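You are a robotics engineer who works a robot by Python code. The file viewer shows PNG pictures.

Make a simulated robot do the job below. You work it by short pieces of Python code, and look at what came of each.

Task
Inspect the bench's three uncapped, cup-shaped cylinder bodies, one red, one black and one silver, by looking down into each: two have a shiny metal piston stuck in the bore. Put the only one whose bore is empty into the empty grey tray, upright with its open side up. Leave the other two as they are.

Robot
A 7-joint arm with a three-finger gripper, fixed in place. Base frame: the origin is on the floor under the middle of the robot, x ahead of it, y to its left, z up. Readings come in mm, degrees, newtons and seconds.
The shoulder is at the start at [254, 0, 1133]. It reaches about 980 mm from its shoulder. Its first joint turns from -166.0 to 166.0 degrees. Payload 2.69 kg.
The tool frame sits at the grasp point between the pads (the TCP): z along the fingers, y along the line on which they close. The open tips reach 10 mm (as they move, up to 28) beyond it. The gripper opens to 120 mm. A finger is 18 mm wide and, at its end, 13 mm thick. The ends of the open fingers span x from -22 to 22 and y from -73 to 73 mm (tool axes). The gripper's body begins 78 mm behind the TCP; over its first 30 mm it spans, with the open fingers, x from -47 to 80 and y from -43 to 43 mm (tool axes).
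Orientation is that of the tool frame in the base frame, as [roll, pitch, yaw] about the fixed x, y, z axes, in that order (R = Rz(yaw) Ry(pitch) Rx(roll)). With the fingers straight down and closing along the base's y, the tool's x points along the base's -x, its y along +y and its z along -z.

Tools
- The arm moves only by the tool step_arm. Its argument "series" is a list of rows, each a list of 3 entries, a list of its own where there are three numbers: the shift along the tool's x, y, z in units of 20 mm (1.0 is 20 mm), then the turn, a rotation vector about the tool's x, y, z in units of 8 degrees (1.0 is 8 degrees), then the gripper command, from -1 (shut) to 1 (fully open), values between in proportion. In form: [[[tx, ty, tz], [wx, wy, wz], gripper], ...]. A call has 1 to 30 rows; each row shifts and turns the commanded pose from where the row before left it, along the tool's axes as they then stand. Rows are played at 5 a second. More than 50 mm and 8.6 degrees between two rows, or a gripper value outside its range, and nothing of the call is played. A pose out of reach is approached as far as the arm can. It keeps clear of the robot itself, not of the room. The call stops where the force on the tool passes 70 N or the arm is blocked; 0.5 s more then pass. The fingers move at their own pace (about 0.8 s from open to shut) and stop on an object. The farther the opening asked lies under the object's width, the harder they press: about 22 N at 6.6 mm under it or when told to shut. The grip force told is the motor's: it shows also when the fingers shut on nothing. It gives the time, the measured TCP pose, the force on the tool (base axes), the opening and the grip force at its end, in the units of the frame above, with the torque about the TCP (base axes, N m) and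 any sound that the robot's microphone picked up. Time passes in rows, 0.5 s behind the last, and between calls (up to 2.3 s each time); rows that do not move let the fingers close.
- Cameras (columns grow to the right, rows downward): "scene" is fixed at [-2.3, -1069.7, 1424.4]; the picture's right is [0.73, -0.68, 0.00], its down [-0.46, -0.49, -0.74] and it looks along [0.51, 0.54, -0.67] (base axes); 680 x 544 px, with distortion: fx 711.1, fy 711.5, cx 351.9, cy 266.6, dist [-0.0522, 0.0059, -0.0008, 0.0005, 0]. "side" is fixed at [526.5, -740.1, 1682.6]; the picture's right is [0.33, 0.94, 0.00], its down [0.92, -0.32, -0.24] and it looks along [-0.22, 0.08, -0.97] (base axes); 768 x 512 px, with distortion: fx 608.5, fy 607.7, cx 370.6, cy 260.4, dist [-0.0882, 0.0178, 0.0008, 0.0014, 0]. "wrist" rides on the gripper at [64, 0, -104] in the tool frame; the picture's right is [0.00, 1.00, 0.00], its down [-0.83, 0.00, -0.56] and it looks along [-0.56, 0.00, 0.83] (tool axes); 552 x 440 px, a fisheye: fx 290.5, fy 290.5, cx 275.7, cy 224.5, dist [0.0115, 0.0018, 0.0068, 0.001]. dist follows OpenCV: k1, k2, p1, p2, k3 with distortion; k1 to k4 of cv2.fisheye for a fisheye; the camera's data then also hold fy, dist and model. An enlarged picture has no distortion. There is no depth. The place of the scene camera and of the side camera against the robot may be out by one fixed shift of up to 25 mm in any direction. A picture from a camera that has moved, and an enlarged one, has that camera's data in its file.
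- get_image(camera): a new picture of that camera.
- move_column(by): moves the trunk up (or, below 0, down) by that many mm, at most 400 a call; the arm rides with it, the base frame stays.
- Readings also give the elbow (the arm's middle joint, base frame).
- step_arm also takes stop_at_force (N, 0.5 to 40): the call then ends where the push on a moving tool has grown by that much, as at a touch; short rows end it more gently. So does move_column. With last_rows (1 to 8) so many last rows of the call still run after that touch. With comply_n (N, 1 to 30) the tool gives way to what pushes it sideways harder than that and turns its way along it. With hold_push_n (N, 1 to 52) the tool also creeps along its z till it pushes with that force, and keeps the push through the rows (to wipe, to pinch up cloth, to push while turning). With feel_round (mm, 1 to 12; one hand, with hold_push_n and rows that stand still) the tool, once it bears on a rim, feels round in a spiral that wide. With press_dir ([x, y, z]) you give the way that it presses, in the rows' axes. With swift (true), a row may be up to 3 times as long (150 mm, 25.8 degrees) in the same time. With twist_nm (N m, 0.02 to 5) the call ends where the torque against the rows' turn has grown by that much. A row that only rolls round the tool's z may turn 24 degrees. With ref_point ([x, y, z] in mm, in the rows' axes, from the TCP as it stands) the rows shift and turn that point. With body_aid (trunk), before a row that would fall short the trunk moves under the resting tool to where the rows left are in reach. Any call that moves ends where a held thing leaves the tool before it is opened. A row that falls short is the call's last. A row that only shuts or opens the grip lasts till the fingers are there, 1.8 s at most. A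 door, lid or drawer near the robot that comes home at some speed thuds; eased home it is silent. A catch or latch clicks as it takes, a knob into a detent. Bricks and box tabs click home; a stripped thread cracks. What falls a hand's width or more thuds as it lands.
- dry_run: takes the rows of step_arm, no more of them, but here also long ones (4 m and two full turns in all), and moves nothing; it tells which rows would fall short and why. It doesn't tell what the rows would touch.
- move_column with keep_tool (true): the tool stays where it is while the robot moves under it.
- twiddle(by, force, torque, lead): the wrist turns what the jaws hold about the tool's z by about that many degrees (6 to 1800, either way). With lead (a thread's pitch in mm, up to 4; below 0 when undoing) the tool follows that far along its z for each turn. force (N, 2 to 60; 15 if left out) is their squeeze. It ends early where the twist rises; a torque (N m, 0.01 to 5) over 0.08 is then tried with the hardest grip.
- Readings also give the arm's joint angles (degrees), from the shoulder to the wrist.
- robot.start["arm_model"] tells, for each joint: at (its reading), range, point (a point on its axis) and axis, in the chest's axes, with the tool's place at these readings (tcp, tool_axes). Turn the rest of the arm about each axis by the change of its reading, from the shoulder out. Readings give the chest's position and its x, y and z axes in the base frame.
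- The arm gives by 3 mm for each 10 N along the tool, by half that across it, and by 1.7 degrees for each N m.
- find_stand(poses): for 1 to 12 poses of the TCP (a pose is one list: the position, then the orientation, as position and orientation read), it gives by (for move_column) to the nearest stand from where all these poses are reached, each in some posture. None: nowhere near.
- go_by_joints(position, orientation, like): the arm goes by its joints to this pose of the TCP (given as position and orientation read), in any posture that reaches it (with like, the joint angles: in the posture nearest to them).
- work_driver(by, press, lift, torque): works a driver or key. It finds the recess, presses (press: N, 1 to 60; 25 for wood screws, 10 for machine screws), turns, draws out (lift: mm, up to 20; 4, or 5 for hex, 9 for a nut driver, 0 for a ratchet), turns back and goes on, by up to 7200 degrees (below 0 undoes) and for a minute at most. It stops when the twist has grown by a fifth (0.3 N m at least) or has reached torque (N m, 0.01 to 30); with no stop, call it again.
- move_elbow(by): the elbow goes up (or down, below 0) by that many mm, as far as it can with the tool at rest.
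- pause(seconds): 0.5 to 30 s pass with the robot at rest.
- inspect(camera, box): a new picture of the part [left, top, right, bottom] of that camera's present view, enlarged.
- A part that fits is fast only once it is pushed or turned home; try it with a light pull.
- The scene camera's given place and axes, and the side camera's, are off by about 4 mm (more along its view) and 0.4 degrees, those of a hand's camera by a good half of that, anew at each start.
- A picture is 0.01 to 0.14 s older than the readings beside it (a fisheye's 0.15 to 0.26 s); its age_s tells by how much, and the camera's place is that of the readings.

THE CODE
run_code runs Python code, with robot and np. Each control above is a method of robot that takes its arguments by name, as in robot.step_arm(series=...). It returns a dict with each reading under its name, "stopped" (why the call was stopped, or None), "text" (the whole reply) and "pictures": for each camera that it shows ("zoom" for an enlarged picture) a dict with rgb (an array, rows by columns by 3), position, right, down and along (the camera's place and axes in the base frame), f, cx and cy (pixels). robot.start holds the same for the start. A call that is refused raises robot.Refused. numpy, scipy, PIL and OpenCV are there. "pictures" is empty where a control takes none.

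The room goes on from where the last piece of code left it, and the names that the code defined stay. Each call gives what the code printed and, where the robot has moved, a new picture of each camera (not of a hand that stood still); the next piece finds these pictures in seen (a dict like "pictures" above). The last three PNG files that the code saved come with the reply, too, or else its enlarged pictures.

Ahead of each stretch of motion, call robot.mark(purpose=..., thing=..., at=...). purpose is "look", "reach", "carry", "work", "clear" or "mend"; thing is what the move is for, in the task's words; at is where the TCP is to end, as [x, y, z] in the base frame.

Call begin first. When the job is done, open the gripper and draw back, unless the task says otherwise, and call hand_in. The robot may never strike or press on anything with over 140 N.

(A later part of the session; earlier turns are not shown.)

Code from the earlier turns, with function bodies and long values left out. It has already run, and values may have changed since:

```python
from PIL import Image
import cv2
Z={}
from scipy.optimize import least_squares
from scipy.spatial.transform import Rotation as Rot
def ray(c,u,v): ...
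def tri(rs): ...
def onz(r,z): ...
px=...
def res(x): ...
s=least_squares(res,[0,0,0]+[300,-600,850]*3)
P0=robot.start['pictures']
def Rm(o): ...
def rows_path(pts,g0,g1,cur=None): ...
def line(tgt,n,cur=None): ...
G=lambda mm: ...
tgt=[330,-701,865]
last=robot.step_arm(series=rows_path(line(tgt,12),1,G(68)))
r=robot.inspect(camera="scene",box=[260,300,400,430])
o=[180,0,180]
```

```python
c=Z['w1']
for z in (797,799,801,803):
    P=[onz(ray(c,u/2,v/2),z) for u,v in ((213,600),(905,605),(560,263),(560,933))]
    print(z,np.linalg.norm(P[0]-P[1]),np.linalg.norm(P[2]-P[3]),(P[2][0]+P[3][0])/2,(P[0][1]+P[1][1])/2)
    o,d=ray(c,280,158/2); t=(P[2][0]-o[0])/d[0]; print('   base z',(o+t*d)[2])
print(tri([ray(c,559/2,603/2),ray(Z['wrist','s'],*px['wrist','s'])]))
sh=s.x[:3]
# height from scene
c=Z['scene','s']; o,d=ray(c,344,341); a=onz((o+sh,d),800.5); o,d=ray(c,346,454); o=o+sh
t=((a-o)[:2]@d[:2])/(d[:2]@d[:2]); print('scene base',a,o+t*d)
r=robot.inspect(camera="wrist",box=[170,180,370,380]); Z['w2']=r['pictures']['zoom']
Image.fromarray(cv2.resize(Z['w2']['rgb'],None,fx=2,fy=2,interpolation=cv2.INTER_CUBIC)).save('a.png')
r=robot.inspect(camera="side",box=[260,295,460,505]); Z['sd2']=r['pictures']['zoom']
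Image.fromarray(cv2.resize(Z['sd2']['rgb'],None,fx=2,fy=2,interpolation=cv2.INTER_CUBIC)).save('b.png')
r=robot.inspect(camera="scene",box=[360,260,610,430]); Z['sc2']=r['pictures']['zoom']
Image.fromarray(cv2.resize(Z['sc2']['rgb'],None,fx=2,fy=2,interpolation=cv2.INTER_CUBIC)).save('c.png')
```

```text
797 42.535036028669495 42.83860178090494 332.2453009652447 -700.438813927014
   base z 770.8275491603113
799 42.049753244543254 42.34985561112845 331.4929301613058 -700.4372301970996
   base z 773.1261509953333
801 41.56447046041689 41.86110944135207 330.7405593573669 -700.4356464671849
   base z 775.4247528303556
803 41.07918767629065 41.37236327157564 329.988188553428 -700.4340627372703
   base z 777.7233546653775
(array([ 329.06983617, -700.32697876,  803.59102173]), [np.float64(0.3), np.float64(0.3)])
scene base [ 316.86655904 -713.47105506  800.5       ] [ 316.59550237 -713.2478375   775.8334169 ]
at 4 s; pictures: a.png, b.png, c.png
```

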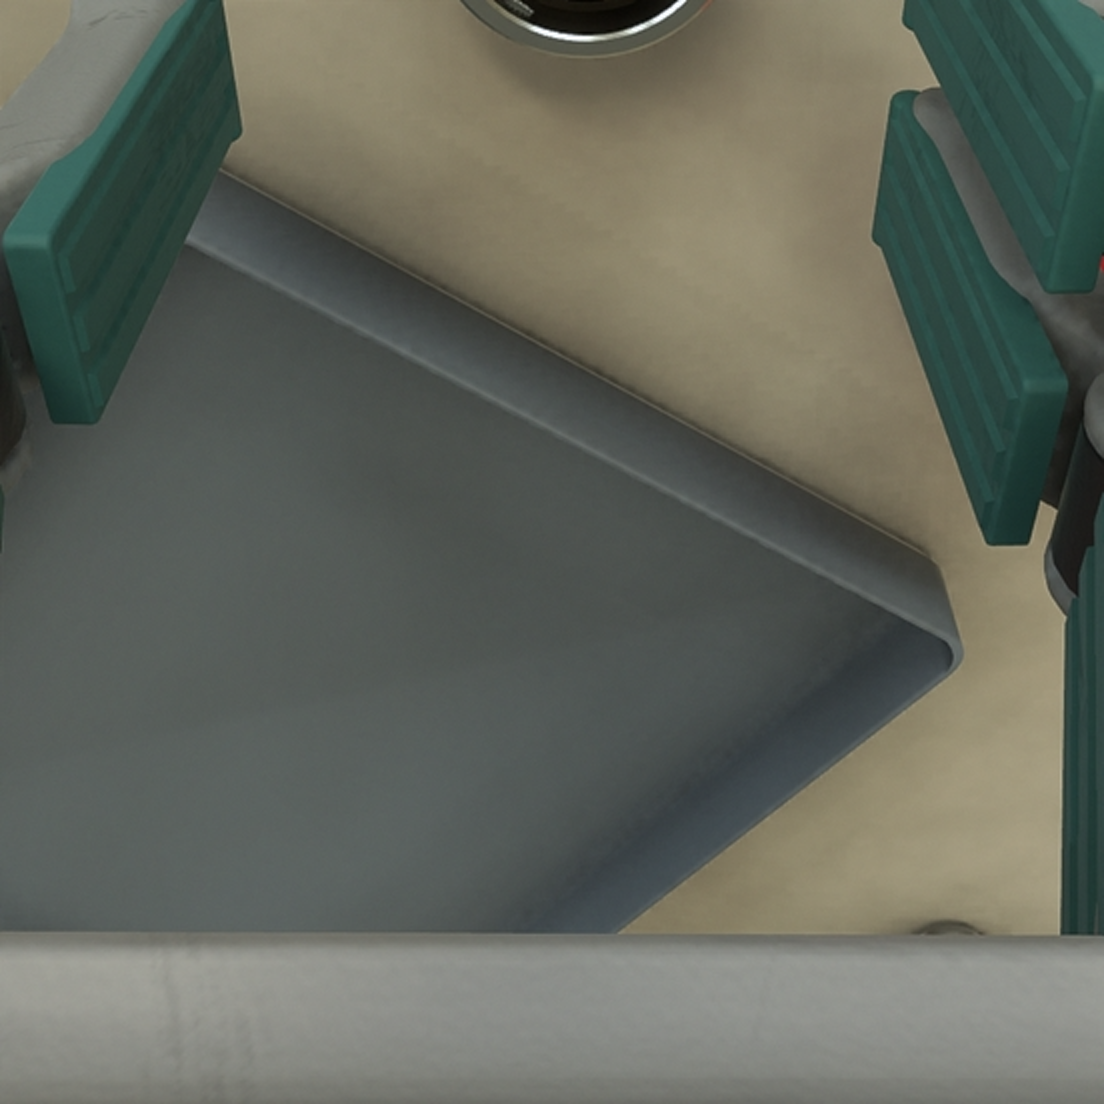

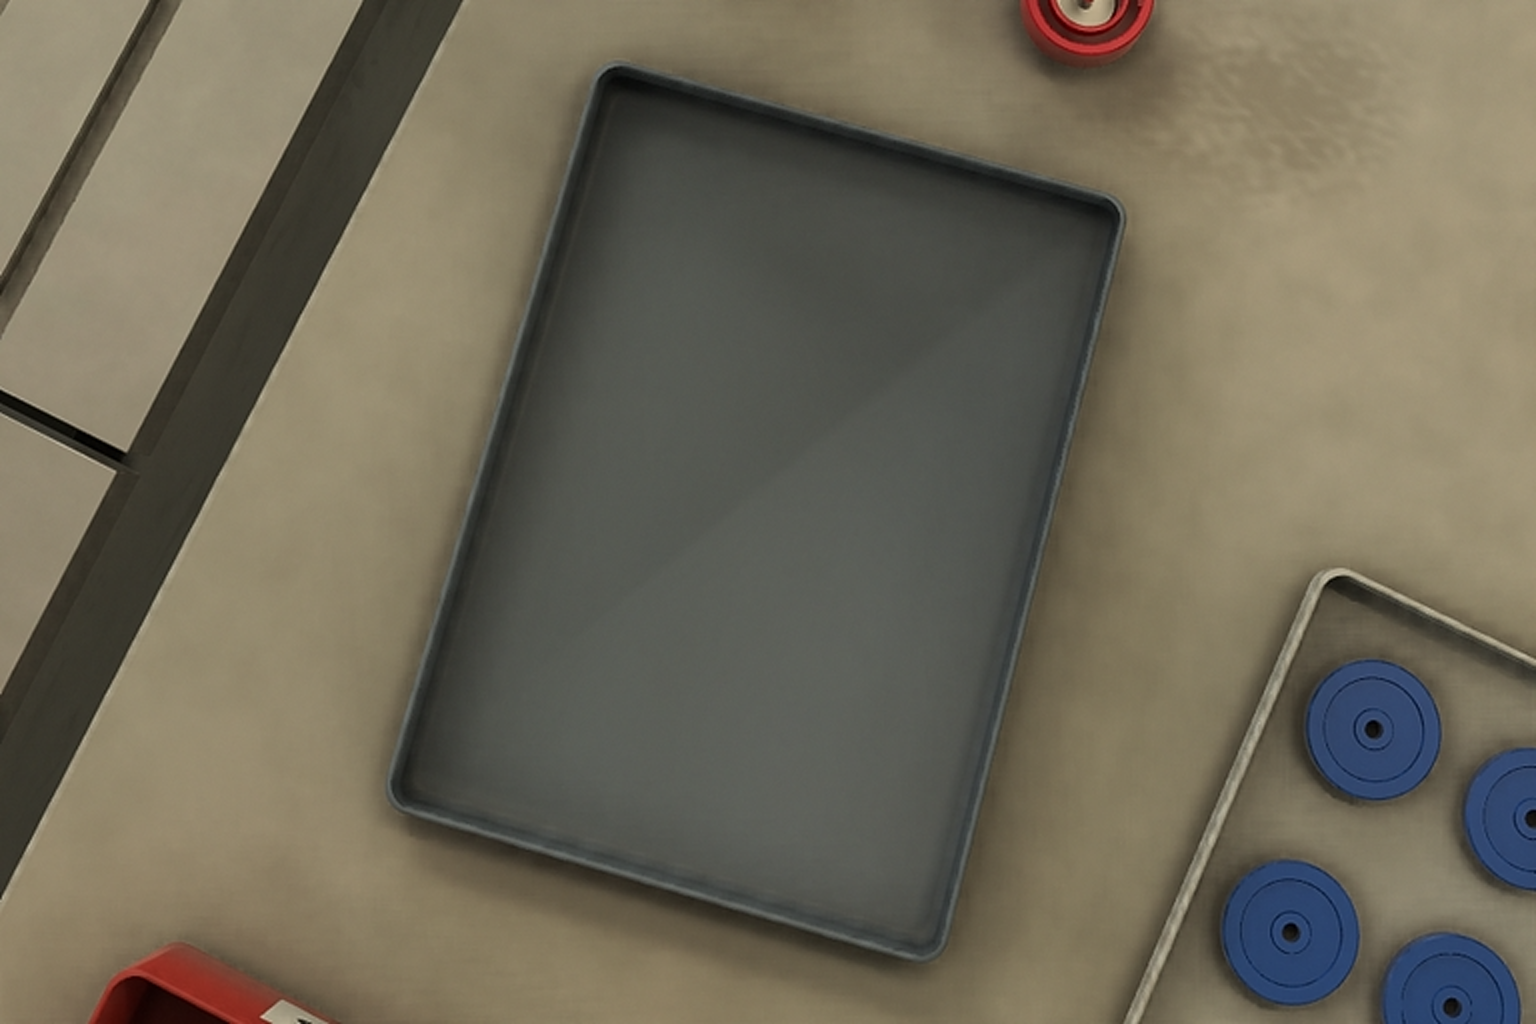

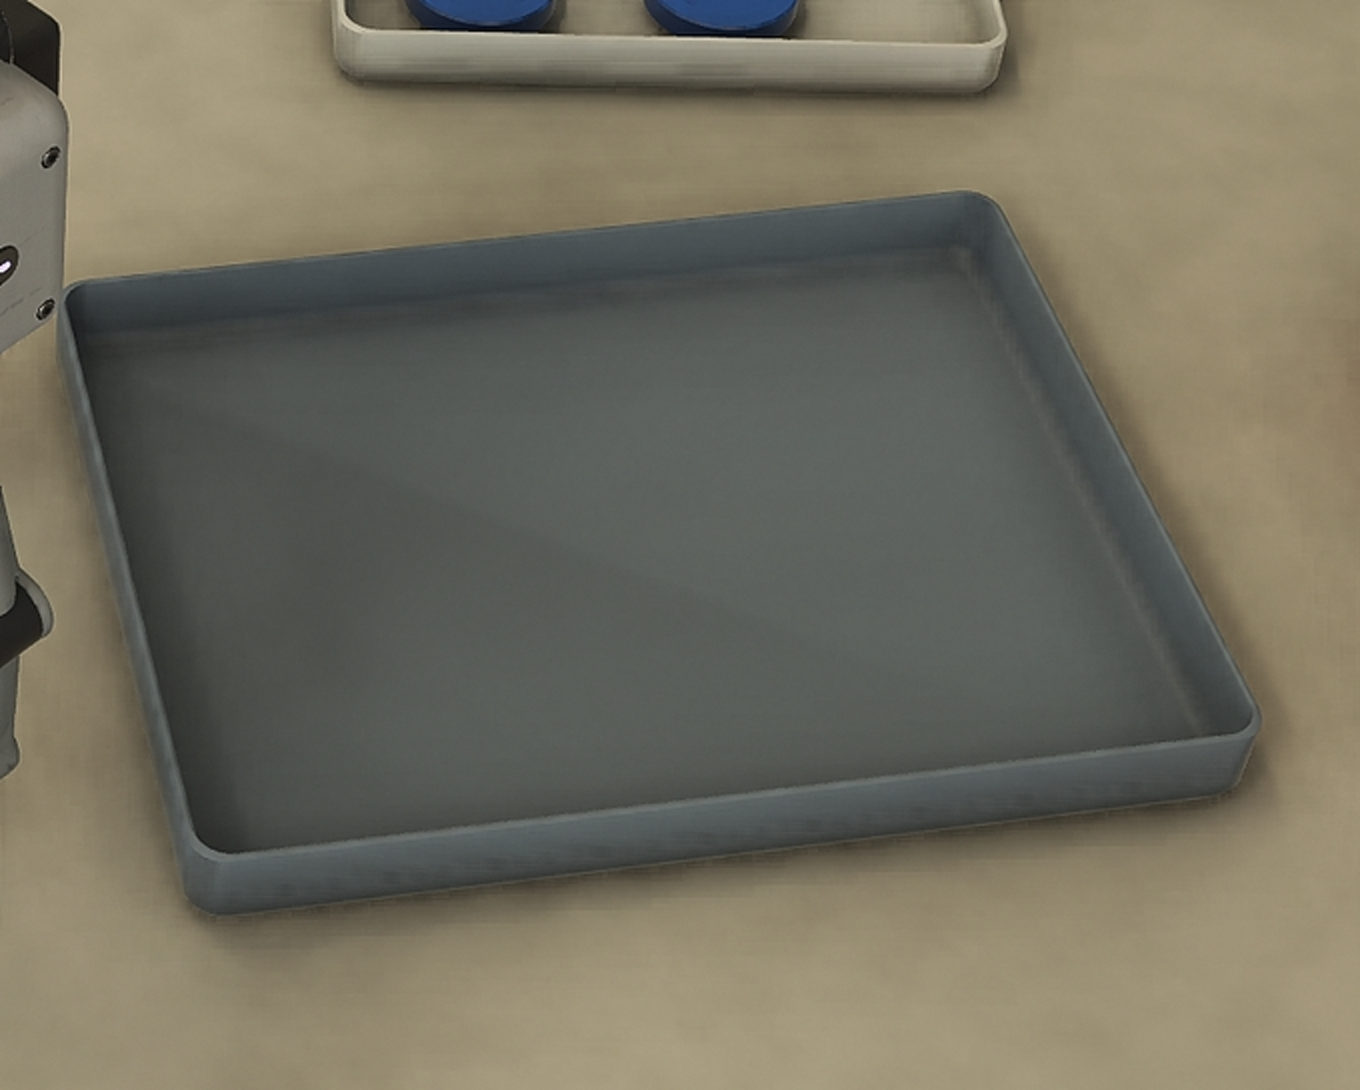

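```python
c=Z['w2']
for zt in (778,780):
    A=[onz(ray(c,u/2,v/2),zt) for u,v in ((225,170),(925,556))]
    print('base edge',np.round(A,1))
for z in (796,798,800):
    print(z,[np.round(onz(ray(c,u/2,v/2),z)[:2],1) for u,v in ((190,243),(935,637),(953,657),(940,677),(620,930))])
z=798
e1=[onz(ray(c,u/2,v/2),z)[:2] for u,v in ((190,243),(935,637))]
e2=[onz(ray(c,u/2,v/2),z)[:2] for u,v in ((940,677),(620,930))]
a=e1[0]-e1[1];a/=np.linalg.norm(a); b=e2[1]-e2[0];b/=np.linalg.norm(b)
t=np.linalg.solve(np.c_[a,-b],e2[0]-e1[1]); C=e1[1]+t[0]*a
print('corner',C,a,b,a@b)
# side camera, shifted so that silver agrees
o,d=ray(Z['side','s'],*px['side','s']); off=np.array([329,-700.4,804])-onz((o+sh,d),804)
print([np.round(onz((ray(Z['sd2'],u/2,v/2)[0]+sh+off,ray(Z['sd2'],u/2,v/2)[1]),z),1) for u,v in ((606,64),(1122,203),(936,959),(392,803))])
# finger tips
for u,v,yy in ((242,135,-699.8-34),(873,238,-699.8+34),(893,93,-699.8+34)):
    o,d=ray(c,u/2,v/2); print('tip',o+d*(yy-o[1])/d[1])
for da,db in ((52,36),(55,38),(58,40)):
    p=C+da*a+db*b
    print(p,np.linalg.norm(p-[255,0]),robot.dry_run(series=rows_path([[*p,860],[*p,808],[*p,920]],0,0))['text'])
print(robot.get_image(camera='wrist')['pictures']['wrist']['position'])
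```

```text
base edge [[ 383.5 -759.1  778. ]
 [ 472.1 -632.6  778. ]]
base edge [[ 382.3 -758.5  780. ]
 [ 470.  -633.3  780. ]]
796 [array([ 385.7, -760.8]), array([ 474.7, -634. ]), array([ 480.3, -629.8]), array([ 486.2, -631.4]), array([ 574.6, -691.6])]
798 [array([ 384.4, -760.1]), array([ 472.3, -634.8]), array([ 477.9, -630.6]), array([ 483.7, -632.2]), array([ 571.1, -691.7])]
800 [array([ 383. , -759.4]), array([ 470. , -635.5]), array([ 475.5, -631.4]), array([ 481.2, -633. ]), array([ 567.6, -691.8])]
corner [ 477.2161559  -627.79830434] [-0.57429092 -0.81865129] [ 0.82653675 -0.56288277] -0.013867841169428402
[array([ 374.6, -768.1,  798. ]), array([ 469.3, -631.1,  798. ]), array([ 657.2, -761.1,  798. ]), array([ 562.7, -897.8,  798. ])]
tip [ 333.5433622  -733.8         854.24144438]
tip [ 359.01394396 -665.8         833.71539857]
tip [ 339.59608538 -665.8         833.42204345]
[ 477.108351   -690.63195122] 725.4685462747162 every row is in reach
[ 477.03855173 -694.21367064] 728.8578317876733 every row is in reach
[ 476.96875247 -697.79539005] 732.2489559257277 every row is in reach
[ 266.3 -700.3  972.3]
at 4 s; pictures: scene, wrist, side
```

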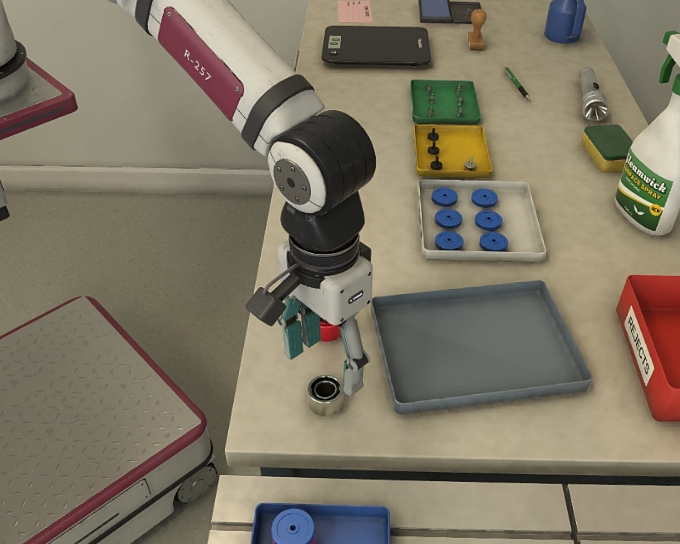

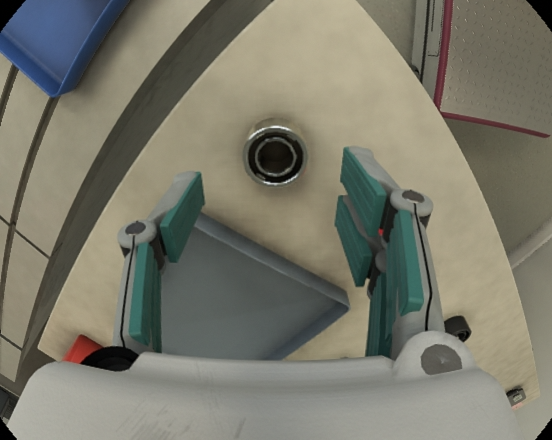

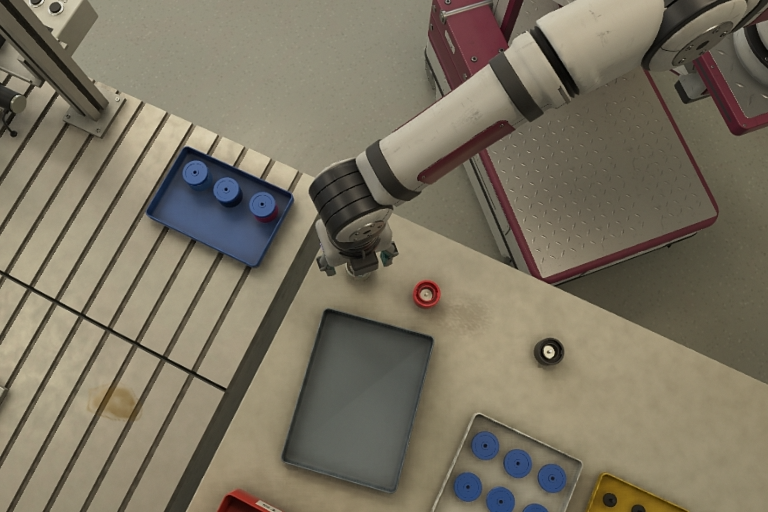

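```python
p=np.array(last['position']); tgt=p+[-0.5,1.5,-56]
robot.mark(purpose="reach",thing="silver cylinder body (empty bore)",at=[329,-699,812])
rows=rows_path(line(tgt,6),G(68),G(68))+[[[0,0,0],[0,0,0],G(68)]]+[[[0,0,0],[0,0,0],G(28)]]*2
last=robot.step_arm(series=rows)
print(last['text'])
r=robot.inspect(camera="scene",box=[270,340,390,440])
Image.fromarray(r['pictures']['zoom']['rgb']).save('a.png')
```

```text
time_s: 6.1
position: [330.5, -698.1, 811.7]
orientation: [179.9, -0.2, 180.0]
contact_force: [0.1, -0.3, 0.6]
mean force: [0.05, -0.14, 0.28]
moment: [0.0, -0.03, -0.03]
finger_gap: 39.3
grip_force: 21.9
joint angles: [84.2, 74.0, 1.1, 48.7, -1.4, 57.3, -83.2]
elbow: [293.6, -388.3, 1207.0]
joints allow a turn about the tool's z of: [280.0, -100.0]
trunk travel left (down, up): [-430.0, 156.0]
chest position: [254.9, -2.0, 1132.6]
chest axes: [[1.0, 0.0, -0.0005], [0.0, 1.0, 0.0013], [0.0005, -0.0013, 1.0]]
at 6 s; pictures: scene, wrist, side, a.png
```

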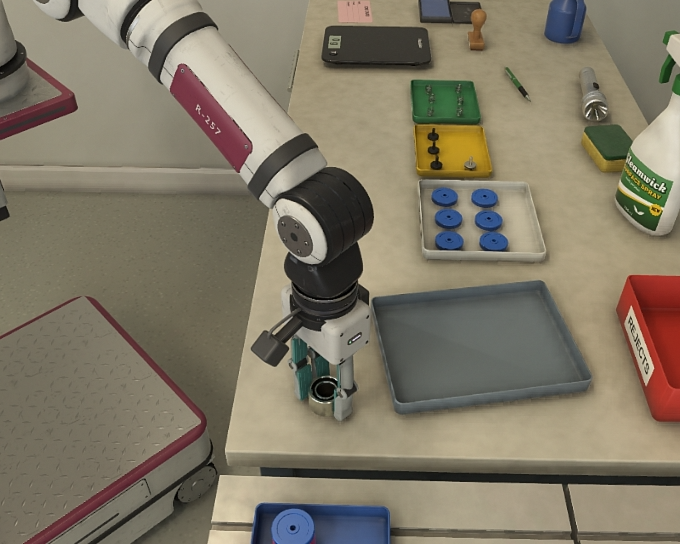

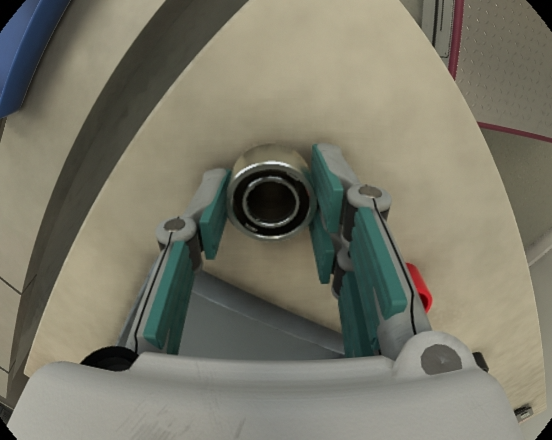

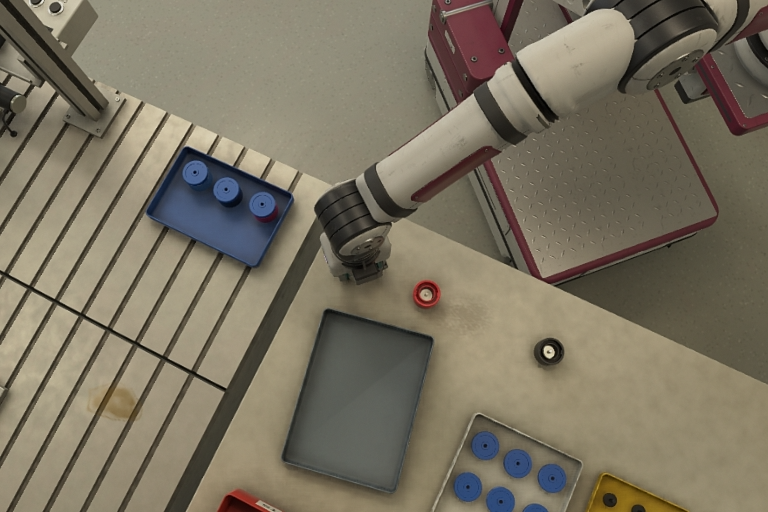

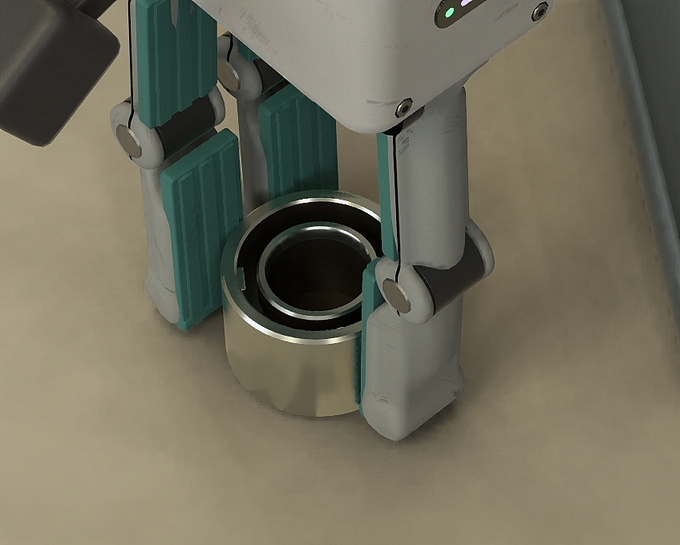

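```python
def rows_pose(pts,yaws,g,cur=None):
    cur=cur or last
    R0=Rm(cur['orientation']); R=R0; p=np.array(cur['position'],float); rows=[]
    for q,y in zip(pts,yaws):
        Rn=Rot.from_euler('z',y,degrees=True).as_matrix()@R0
        d=R.T@(np.array(q)-p)/20; w=Rot.from_matrix(R.T@Rn).as_rotvec(degrees=True)/8
        rows.append([d.tolist(),w.tolist(),float(g)]); p=np.array(q);R=Rn
    return rows
p0=np.array(last['position']); T=np.array([475,-691.5])
ss=lambda t:(lambda t:3*t*t-2*t**3)(np.clip(t,0,1))
pts=[];yaws=[]
for i in range(1,15):
    h=ss((i-3)/11)
    z=p0[2]+52*ss(i/5)-17*ss((i-10)/4)
    pts.append([*(p0[:2]+(T-p0[:2])*h),z]); yaws.append(-34.5*h)
rows=rows_pose(pts,yaws,G(28))+[[[0,0,0],[0,0,0],G(28)]]
d=robot.dry_run(series=rows+[[[0,0,1.8],[0,0,0],G(28)]])['text'];print(d)
if 'every row' in d:
    robot.mark(purpose="carry",thing="silver cylinder body into the empty grey tray",at=[475,-692,814])
    last=robot.step_arm(series=rows); print(last['text'])
    r=robot.inspect(camera="scene",box=[350,250,500,400])
    Image.fromarray(r['pictures']['zoom']['rgb']).save('a.png')
    r=robot.inspect(camera="wrist",box=[150,60,430,340]); Z['w3']=r['pictures']['zoom']
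    Image.fromarray(cv2.resize(Z['w3']['rgb'],None,fx=2,fy=2,interpolation=cv2.INTER_CUBIC)).save('b.png')
```

```text
every row is in reach
time_s: 9.4
position: [474.7, -691.8, 847.2]
orientation: [179.9, -0.1, 145.4]
contact_force: [-0.4, 0.8, -0.6]
moment: [0.04, 0.01, -0.01]
finger_gap: 39.3
grip_force: 22.1
joint angles: [70.8, 76.4, -5.3, 37.1, 5.5, 66.6, -39.5]
elbow: [379.6, -370.3, 1186.2]
joints allow a turn about the tool's z of: [220.0, -140.0]
trunk travel left (down, up): [-430.0, 156.0]
chest position: [255.1, -1.9, 1132.5]
chest axes: [[1.0, 0.0001, -0.0007], [-0.0001, 1.0, 0.0013], [0.0007, -0.0013, 1.0]]
at 9 s; pictures: scene, wrist, side, a.png, b.png
```

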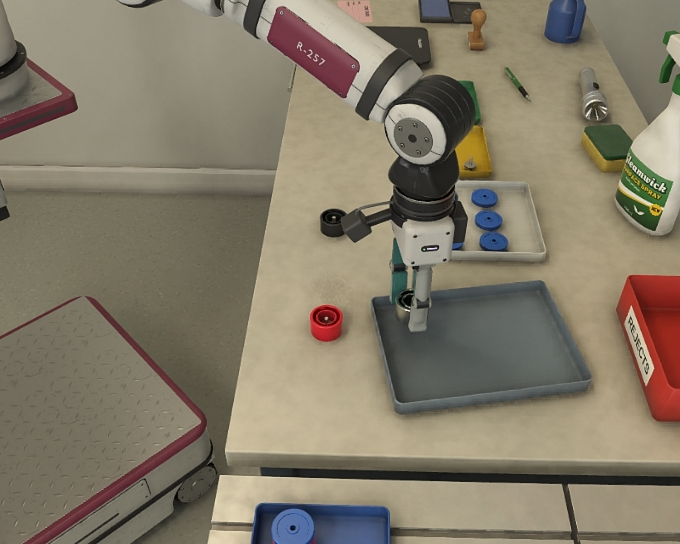

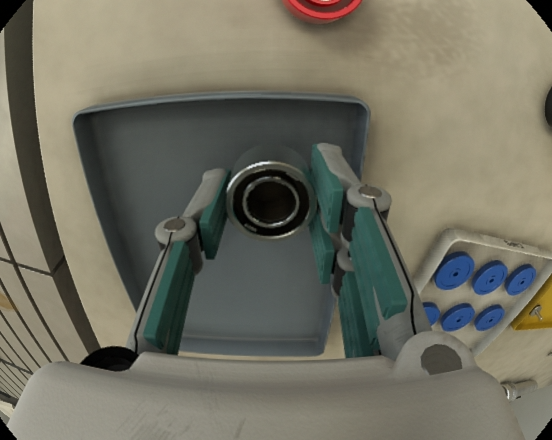

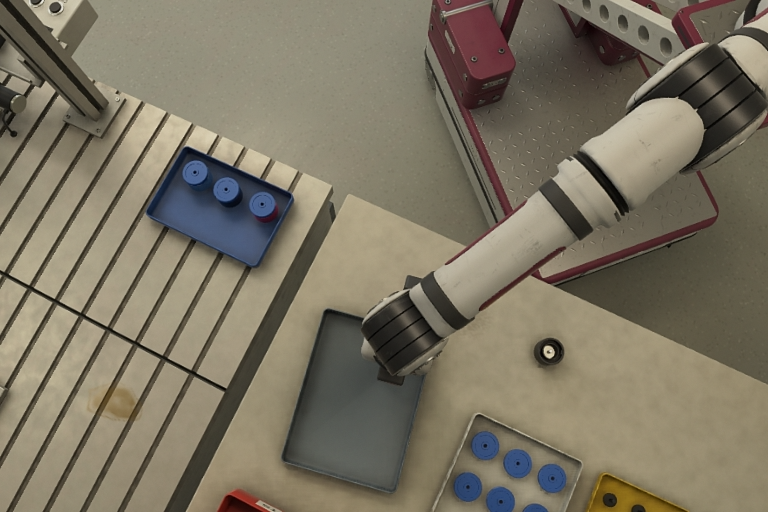

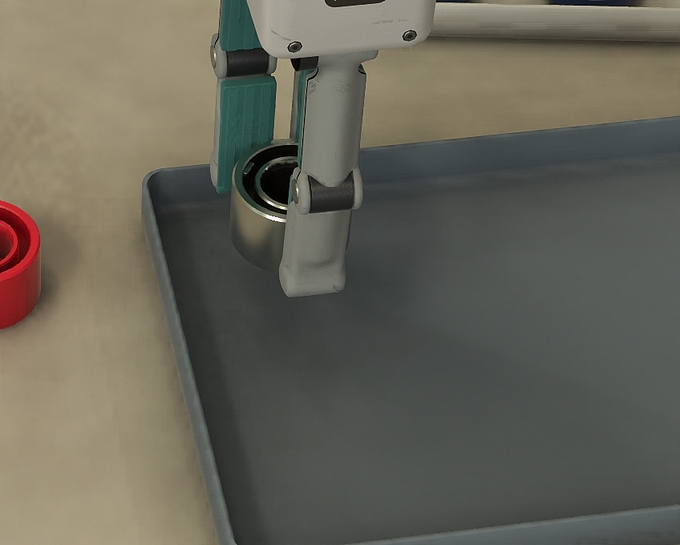

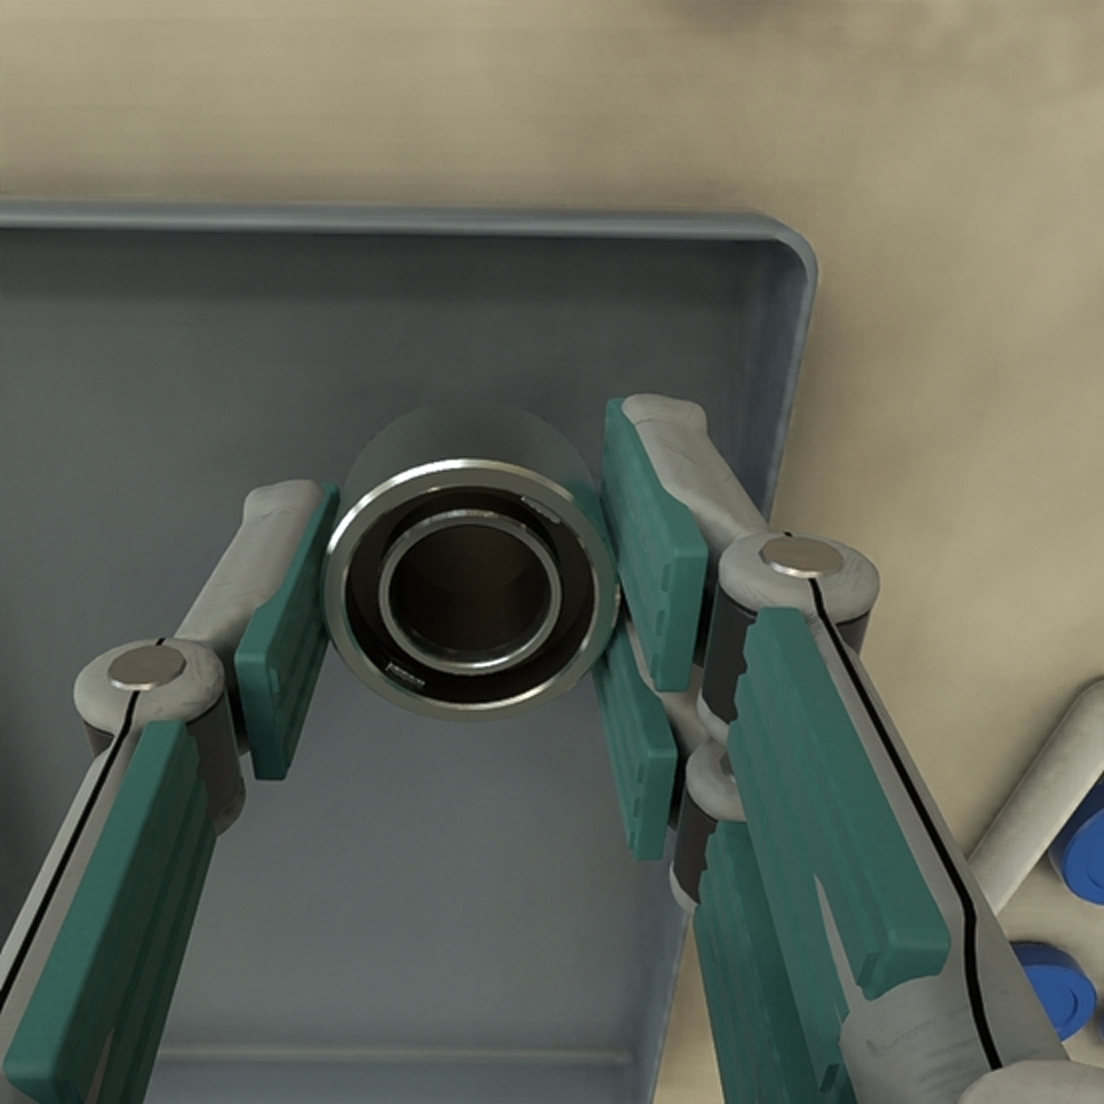

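```python
c=Z['w3']; R=Rm(last['orientation']); p=np.array(last['position'])
ctr=onz(ray(c,471/2,592/2),p[2]-7)
q=[R.T@(onz(ray(c,u/2,v/2),800)-ctr) for u,v in ((471,234),(805,300),(772,490))]
print(ctr,np.round(q,1))
if q[0][0]>28 and min(q[1][1],q[2][1])>44:
    last=robot.step_arm(series=rows_path([p-[0,0,d] for d in (5,10,15,20,25,28,30,32,33.5,35,36.5,38)],G(28),G(28)),stop_at_force=3)
    print(last['text'])
    r=robot.inspect(camera="scene",box=[350,270,480,390])
    Image.fromarray(r['pictures']['zoom']['rgb']).save('a.png')
```

```text
[ 473.2103826  -692.10294514  840.2       ] [[38.4 -0.5 40.3]
 [29.2 51.1 40.3]
 [-2.2 51.6 40.3]]
time_s: 12.0
position: [474.8, -691.6, 815.0]
orientation: [-180.0, -0.2, 145.4]
contact_force: [-0.2, 0.0, 1.2]
moment: [-0.01, 0.02, 0.01]
finger_gap: 39.3
grip_force: 22.1
joint angles: [70.8, 80.0, -5.2, 34.9, 5.5, 65.3, -39.4]
elbow: [379.2, -370.9, 1164.2]
joints allow a turn about the tool's z of: [220.0, -140.0]
trunk travel left (down, up): [-430.0, 156.0]
chest position: [255.0, -1.9, 1132.6]
chest axes: [[1.0, 0.0, -0.0006], [0.0, 1.0, 0.0012], [0.0006, -0.0012, 1.0]]
stopped in row 11: the force on the tool changed by as much as was asked; the commanded pose now lies on the row's line, as far along as the tool got
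at 12 s; pictures: scene, wrist, side, a.png
```

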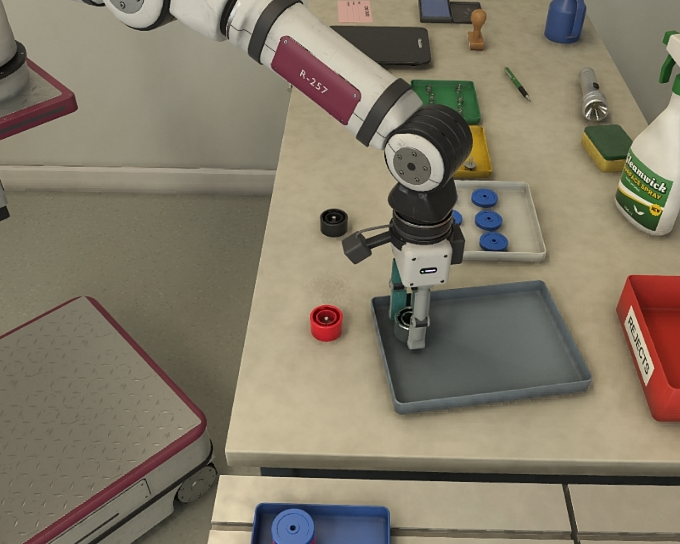

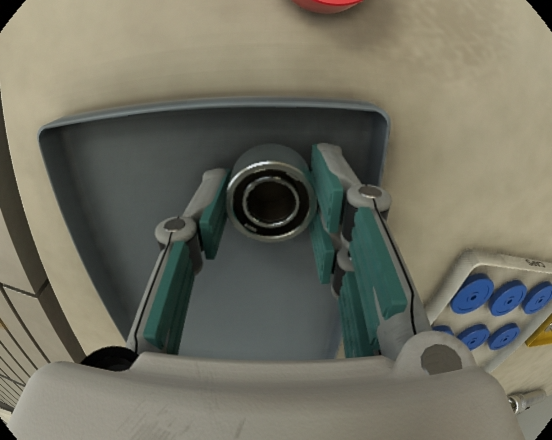

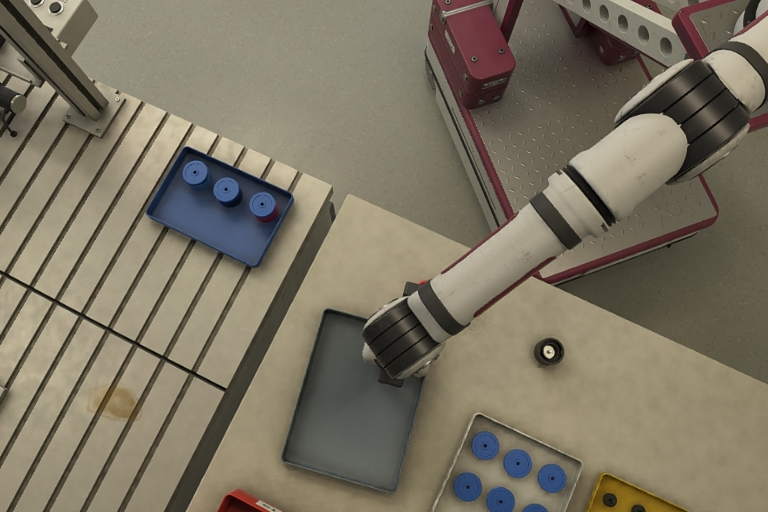

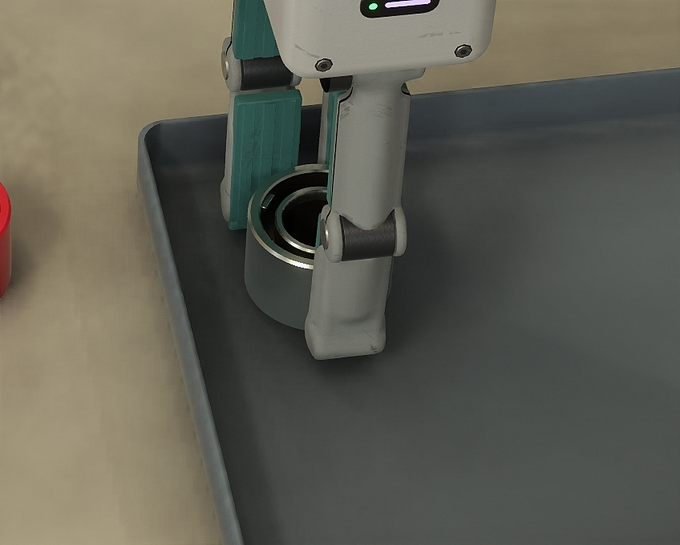

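```python
p=np.array(last['position']); end=p+[-40,60,165]
robot.mark(purpose="clear",thing="silver cylinder body in the grey tray",at=[round(float(v)) for v in end])
pts=[p+[-40*ss((i-4)/6),60*ss((i-4)/6),165*ss(i/10)] for i in range(1,11)]
rows=rows_path(pts,G(54),G(54))
for i in range(5,10): rows[i][2]=float(G(54)+(1-G(54))*(i-4)/5)
rows[-1][2]=1.0
last=robot.step_arm(series=[[[0,0,0],[0,0,0],G(54)]]*2+rows); print(last['text'])
r=robot.inspect(camera="scene",box=[290,190,610,430]); Image.fromarray(r['pictures']['zoom']['rgb']).save('a.png')
r=robot.inspect(camera="scene",box=[360,280,460,370]); Image.fromarray(r['pictures']['zoom']['rgb']).save('b.png')
```

```text
time_s: 15.1
position: [434.2, -632.3, 981.0]
orientation: [179.9, 0.0, 145.5]
contact_force: [-0.2, -1.0, 1.1]
moment: [0.0, 0.01, -0.01]
finger_gap: 120.1
grip_force: 0.0
joint angles: [71.3, 51.5, -5.5, 66.6, 4.9, 62.0, -42.5]
elbow: [355.5, -316.5, 1347.9]
joints allow a turn about the tool's z of: [240.0, -150.0]
trunk travel left (down, up): [-430.0, 156.0]
chest position: [255.0, -1.7, 1132.6]
chest axes: [[1.0, 0.0, -0.0006], [0.0, 1.0, 0.0011], [0.0006, -0.0011, 1.0]]
at 15 s; pictures: scene, wrist, side, a.png, b.png
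```

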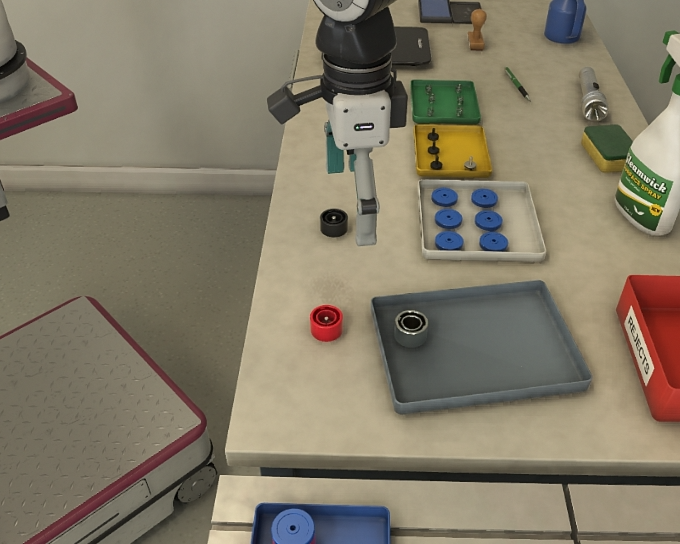

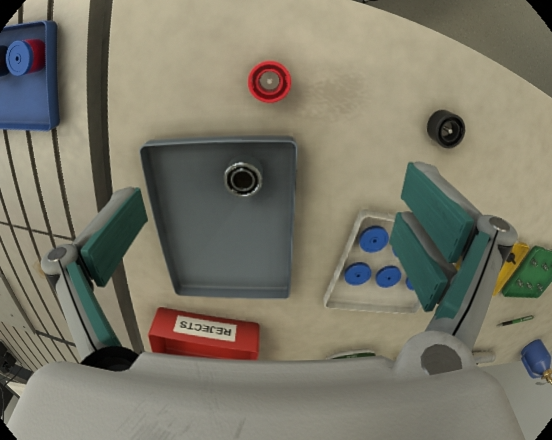

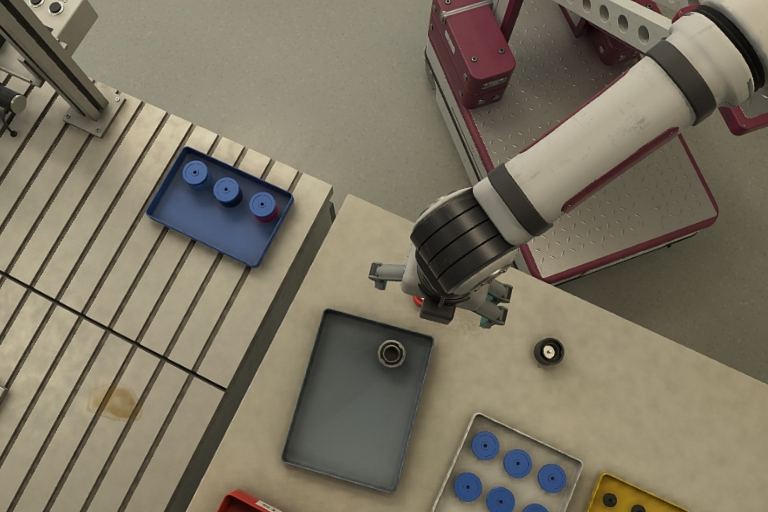

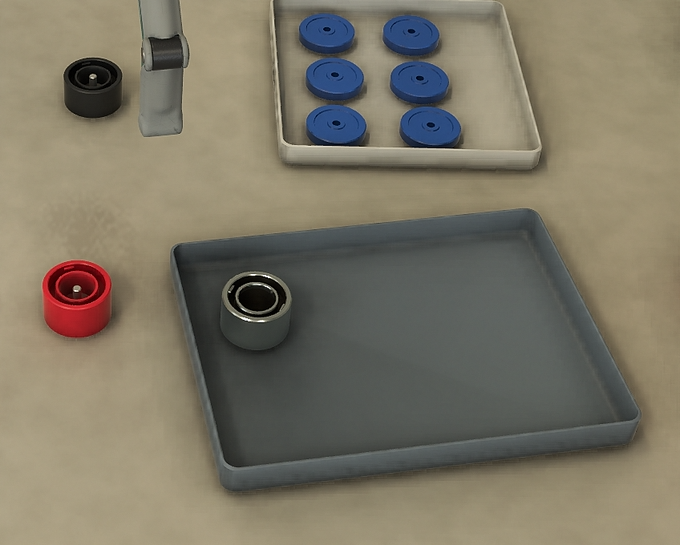

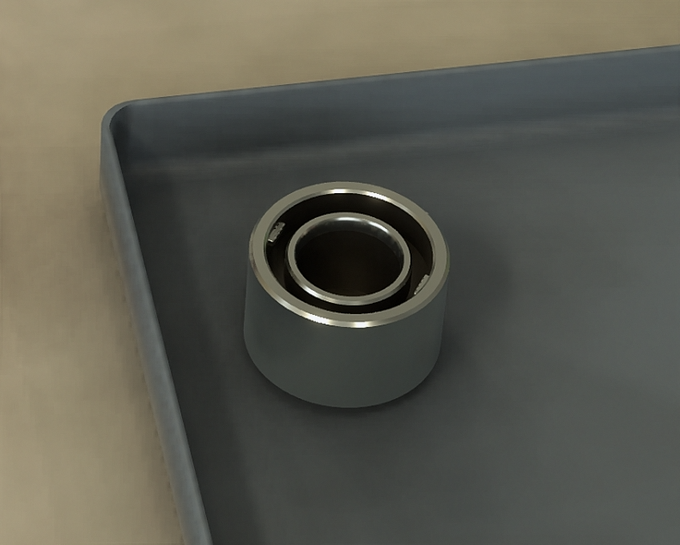

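Request:
hand_in()

```text
Handed in.
```

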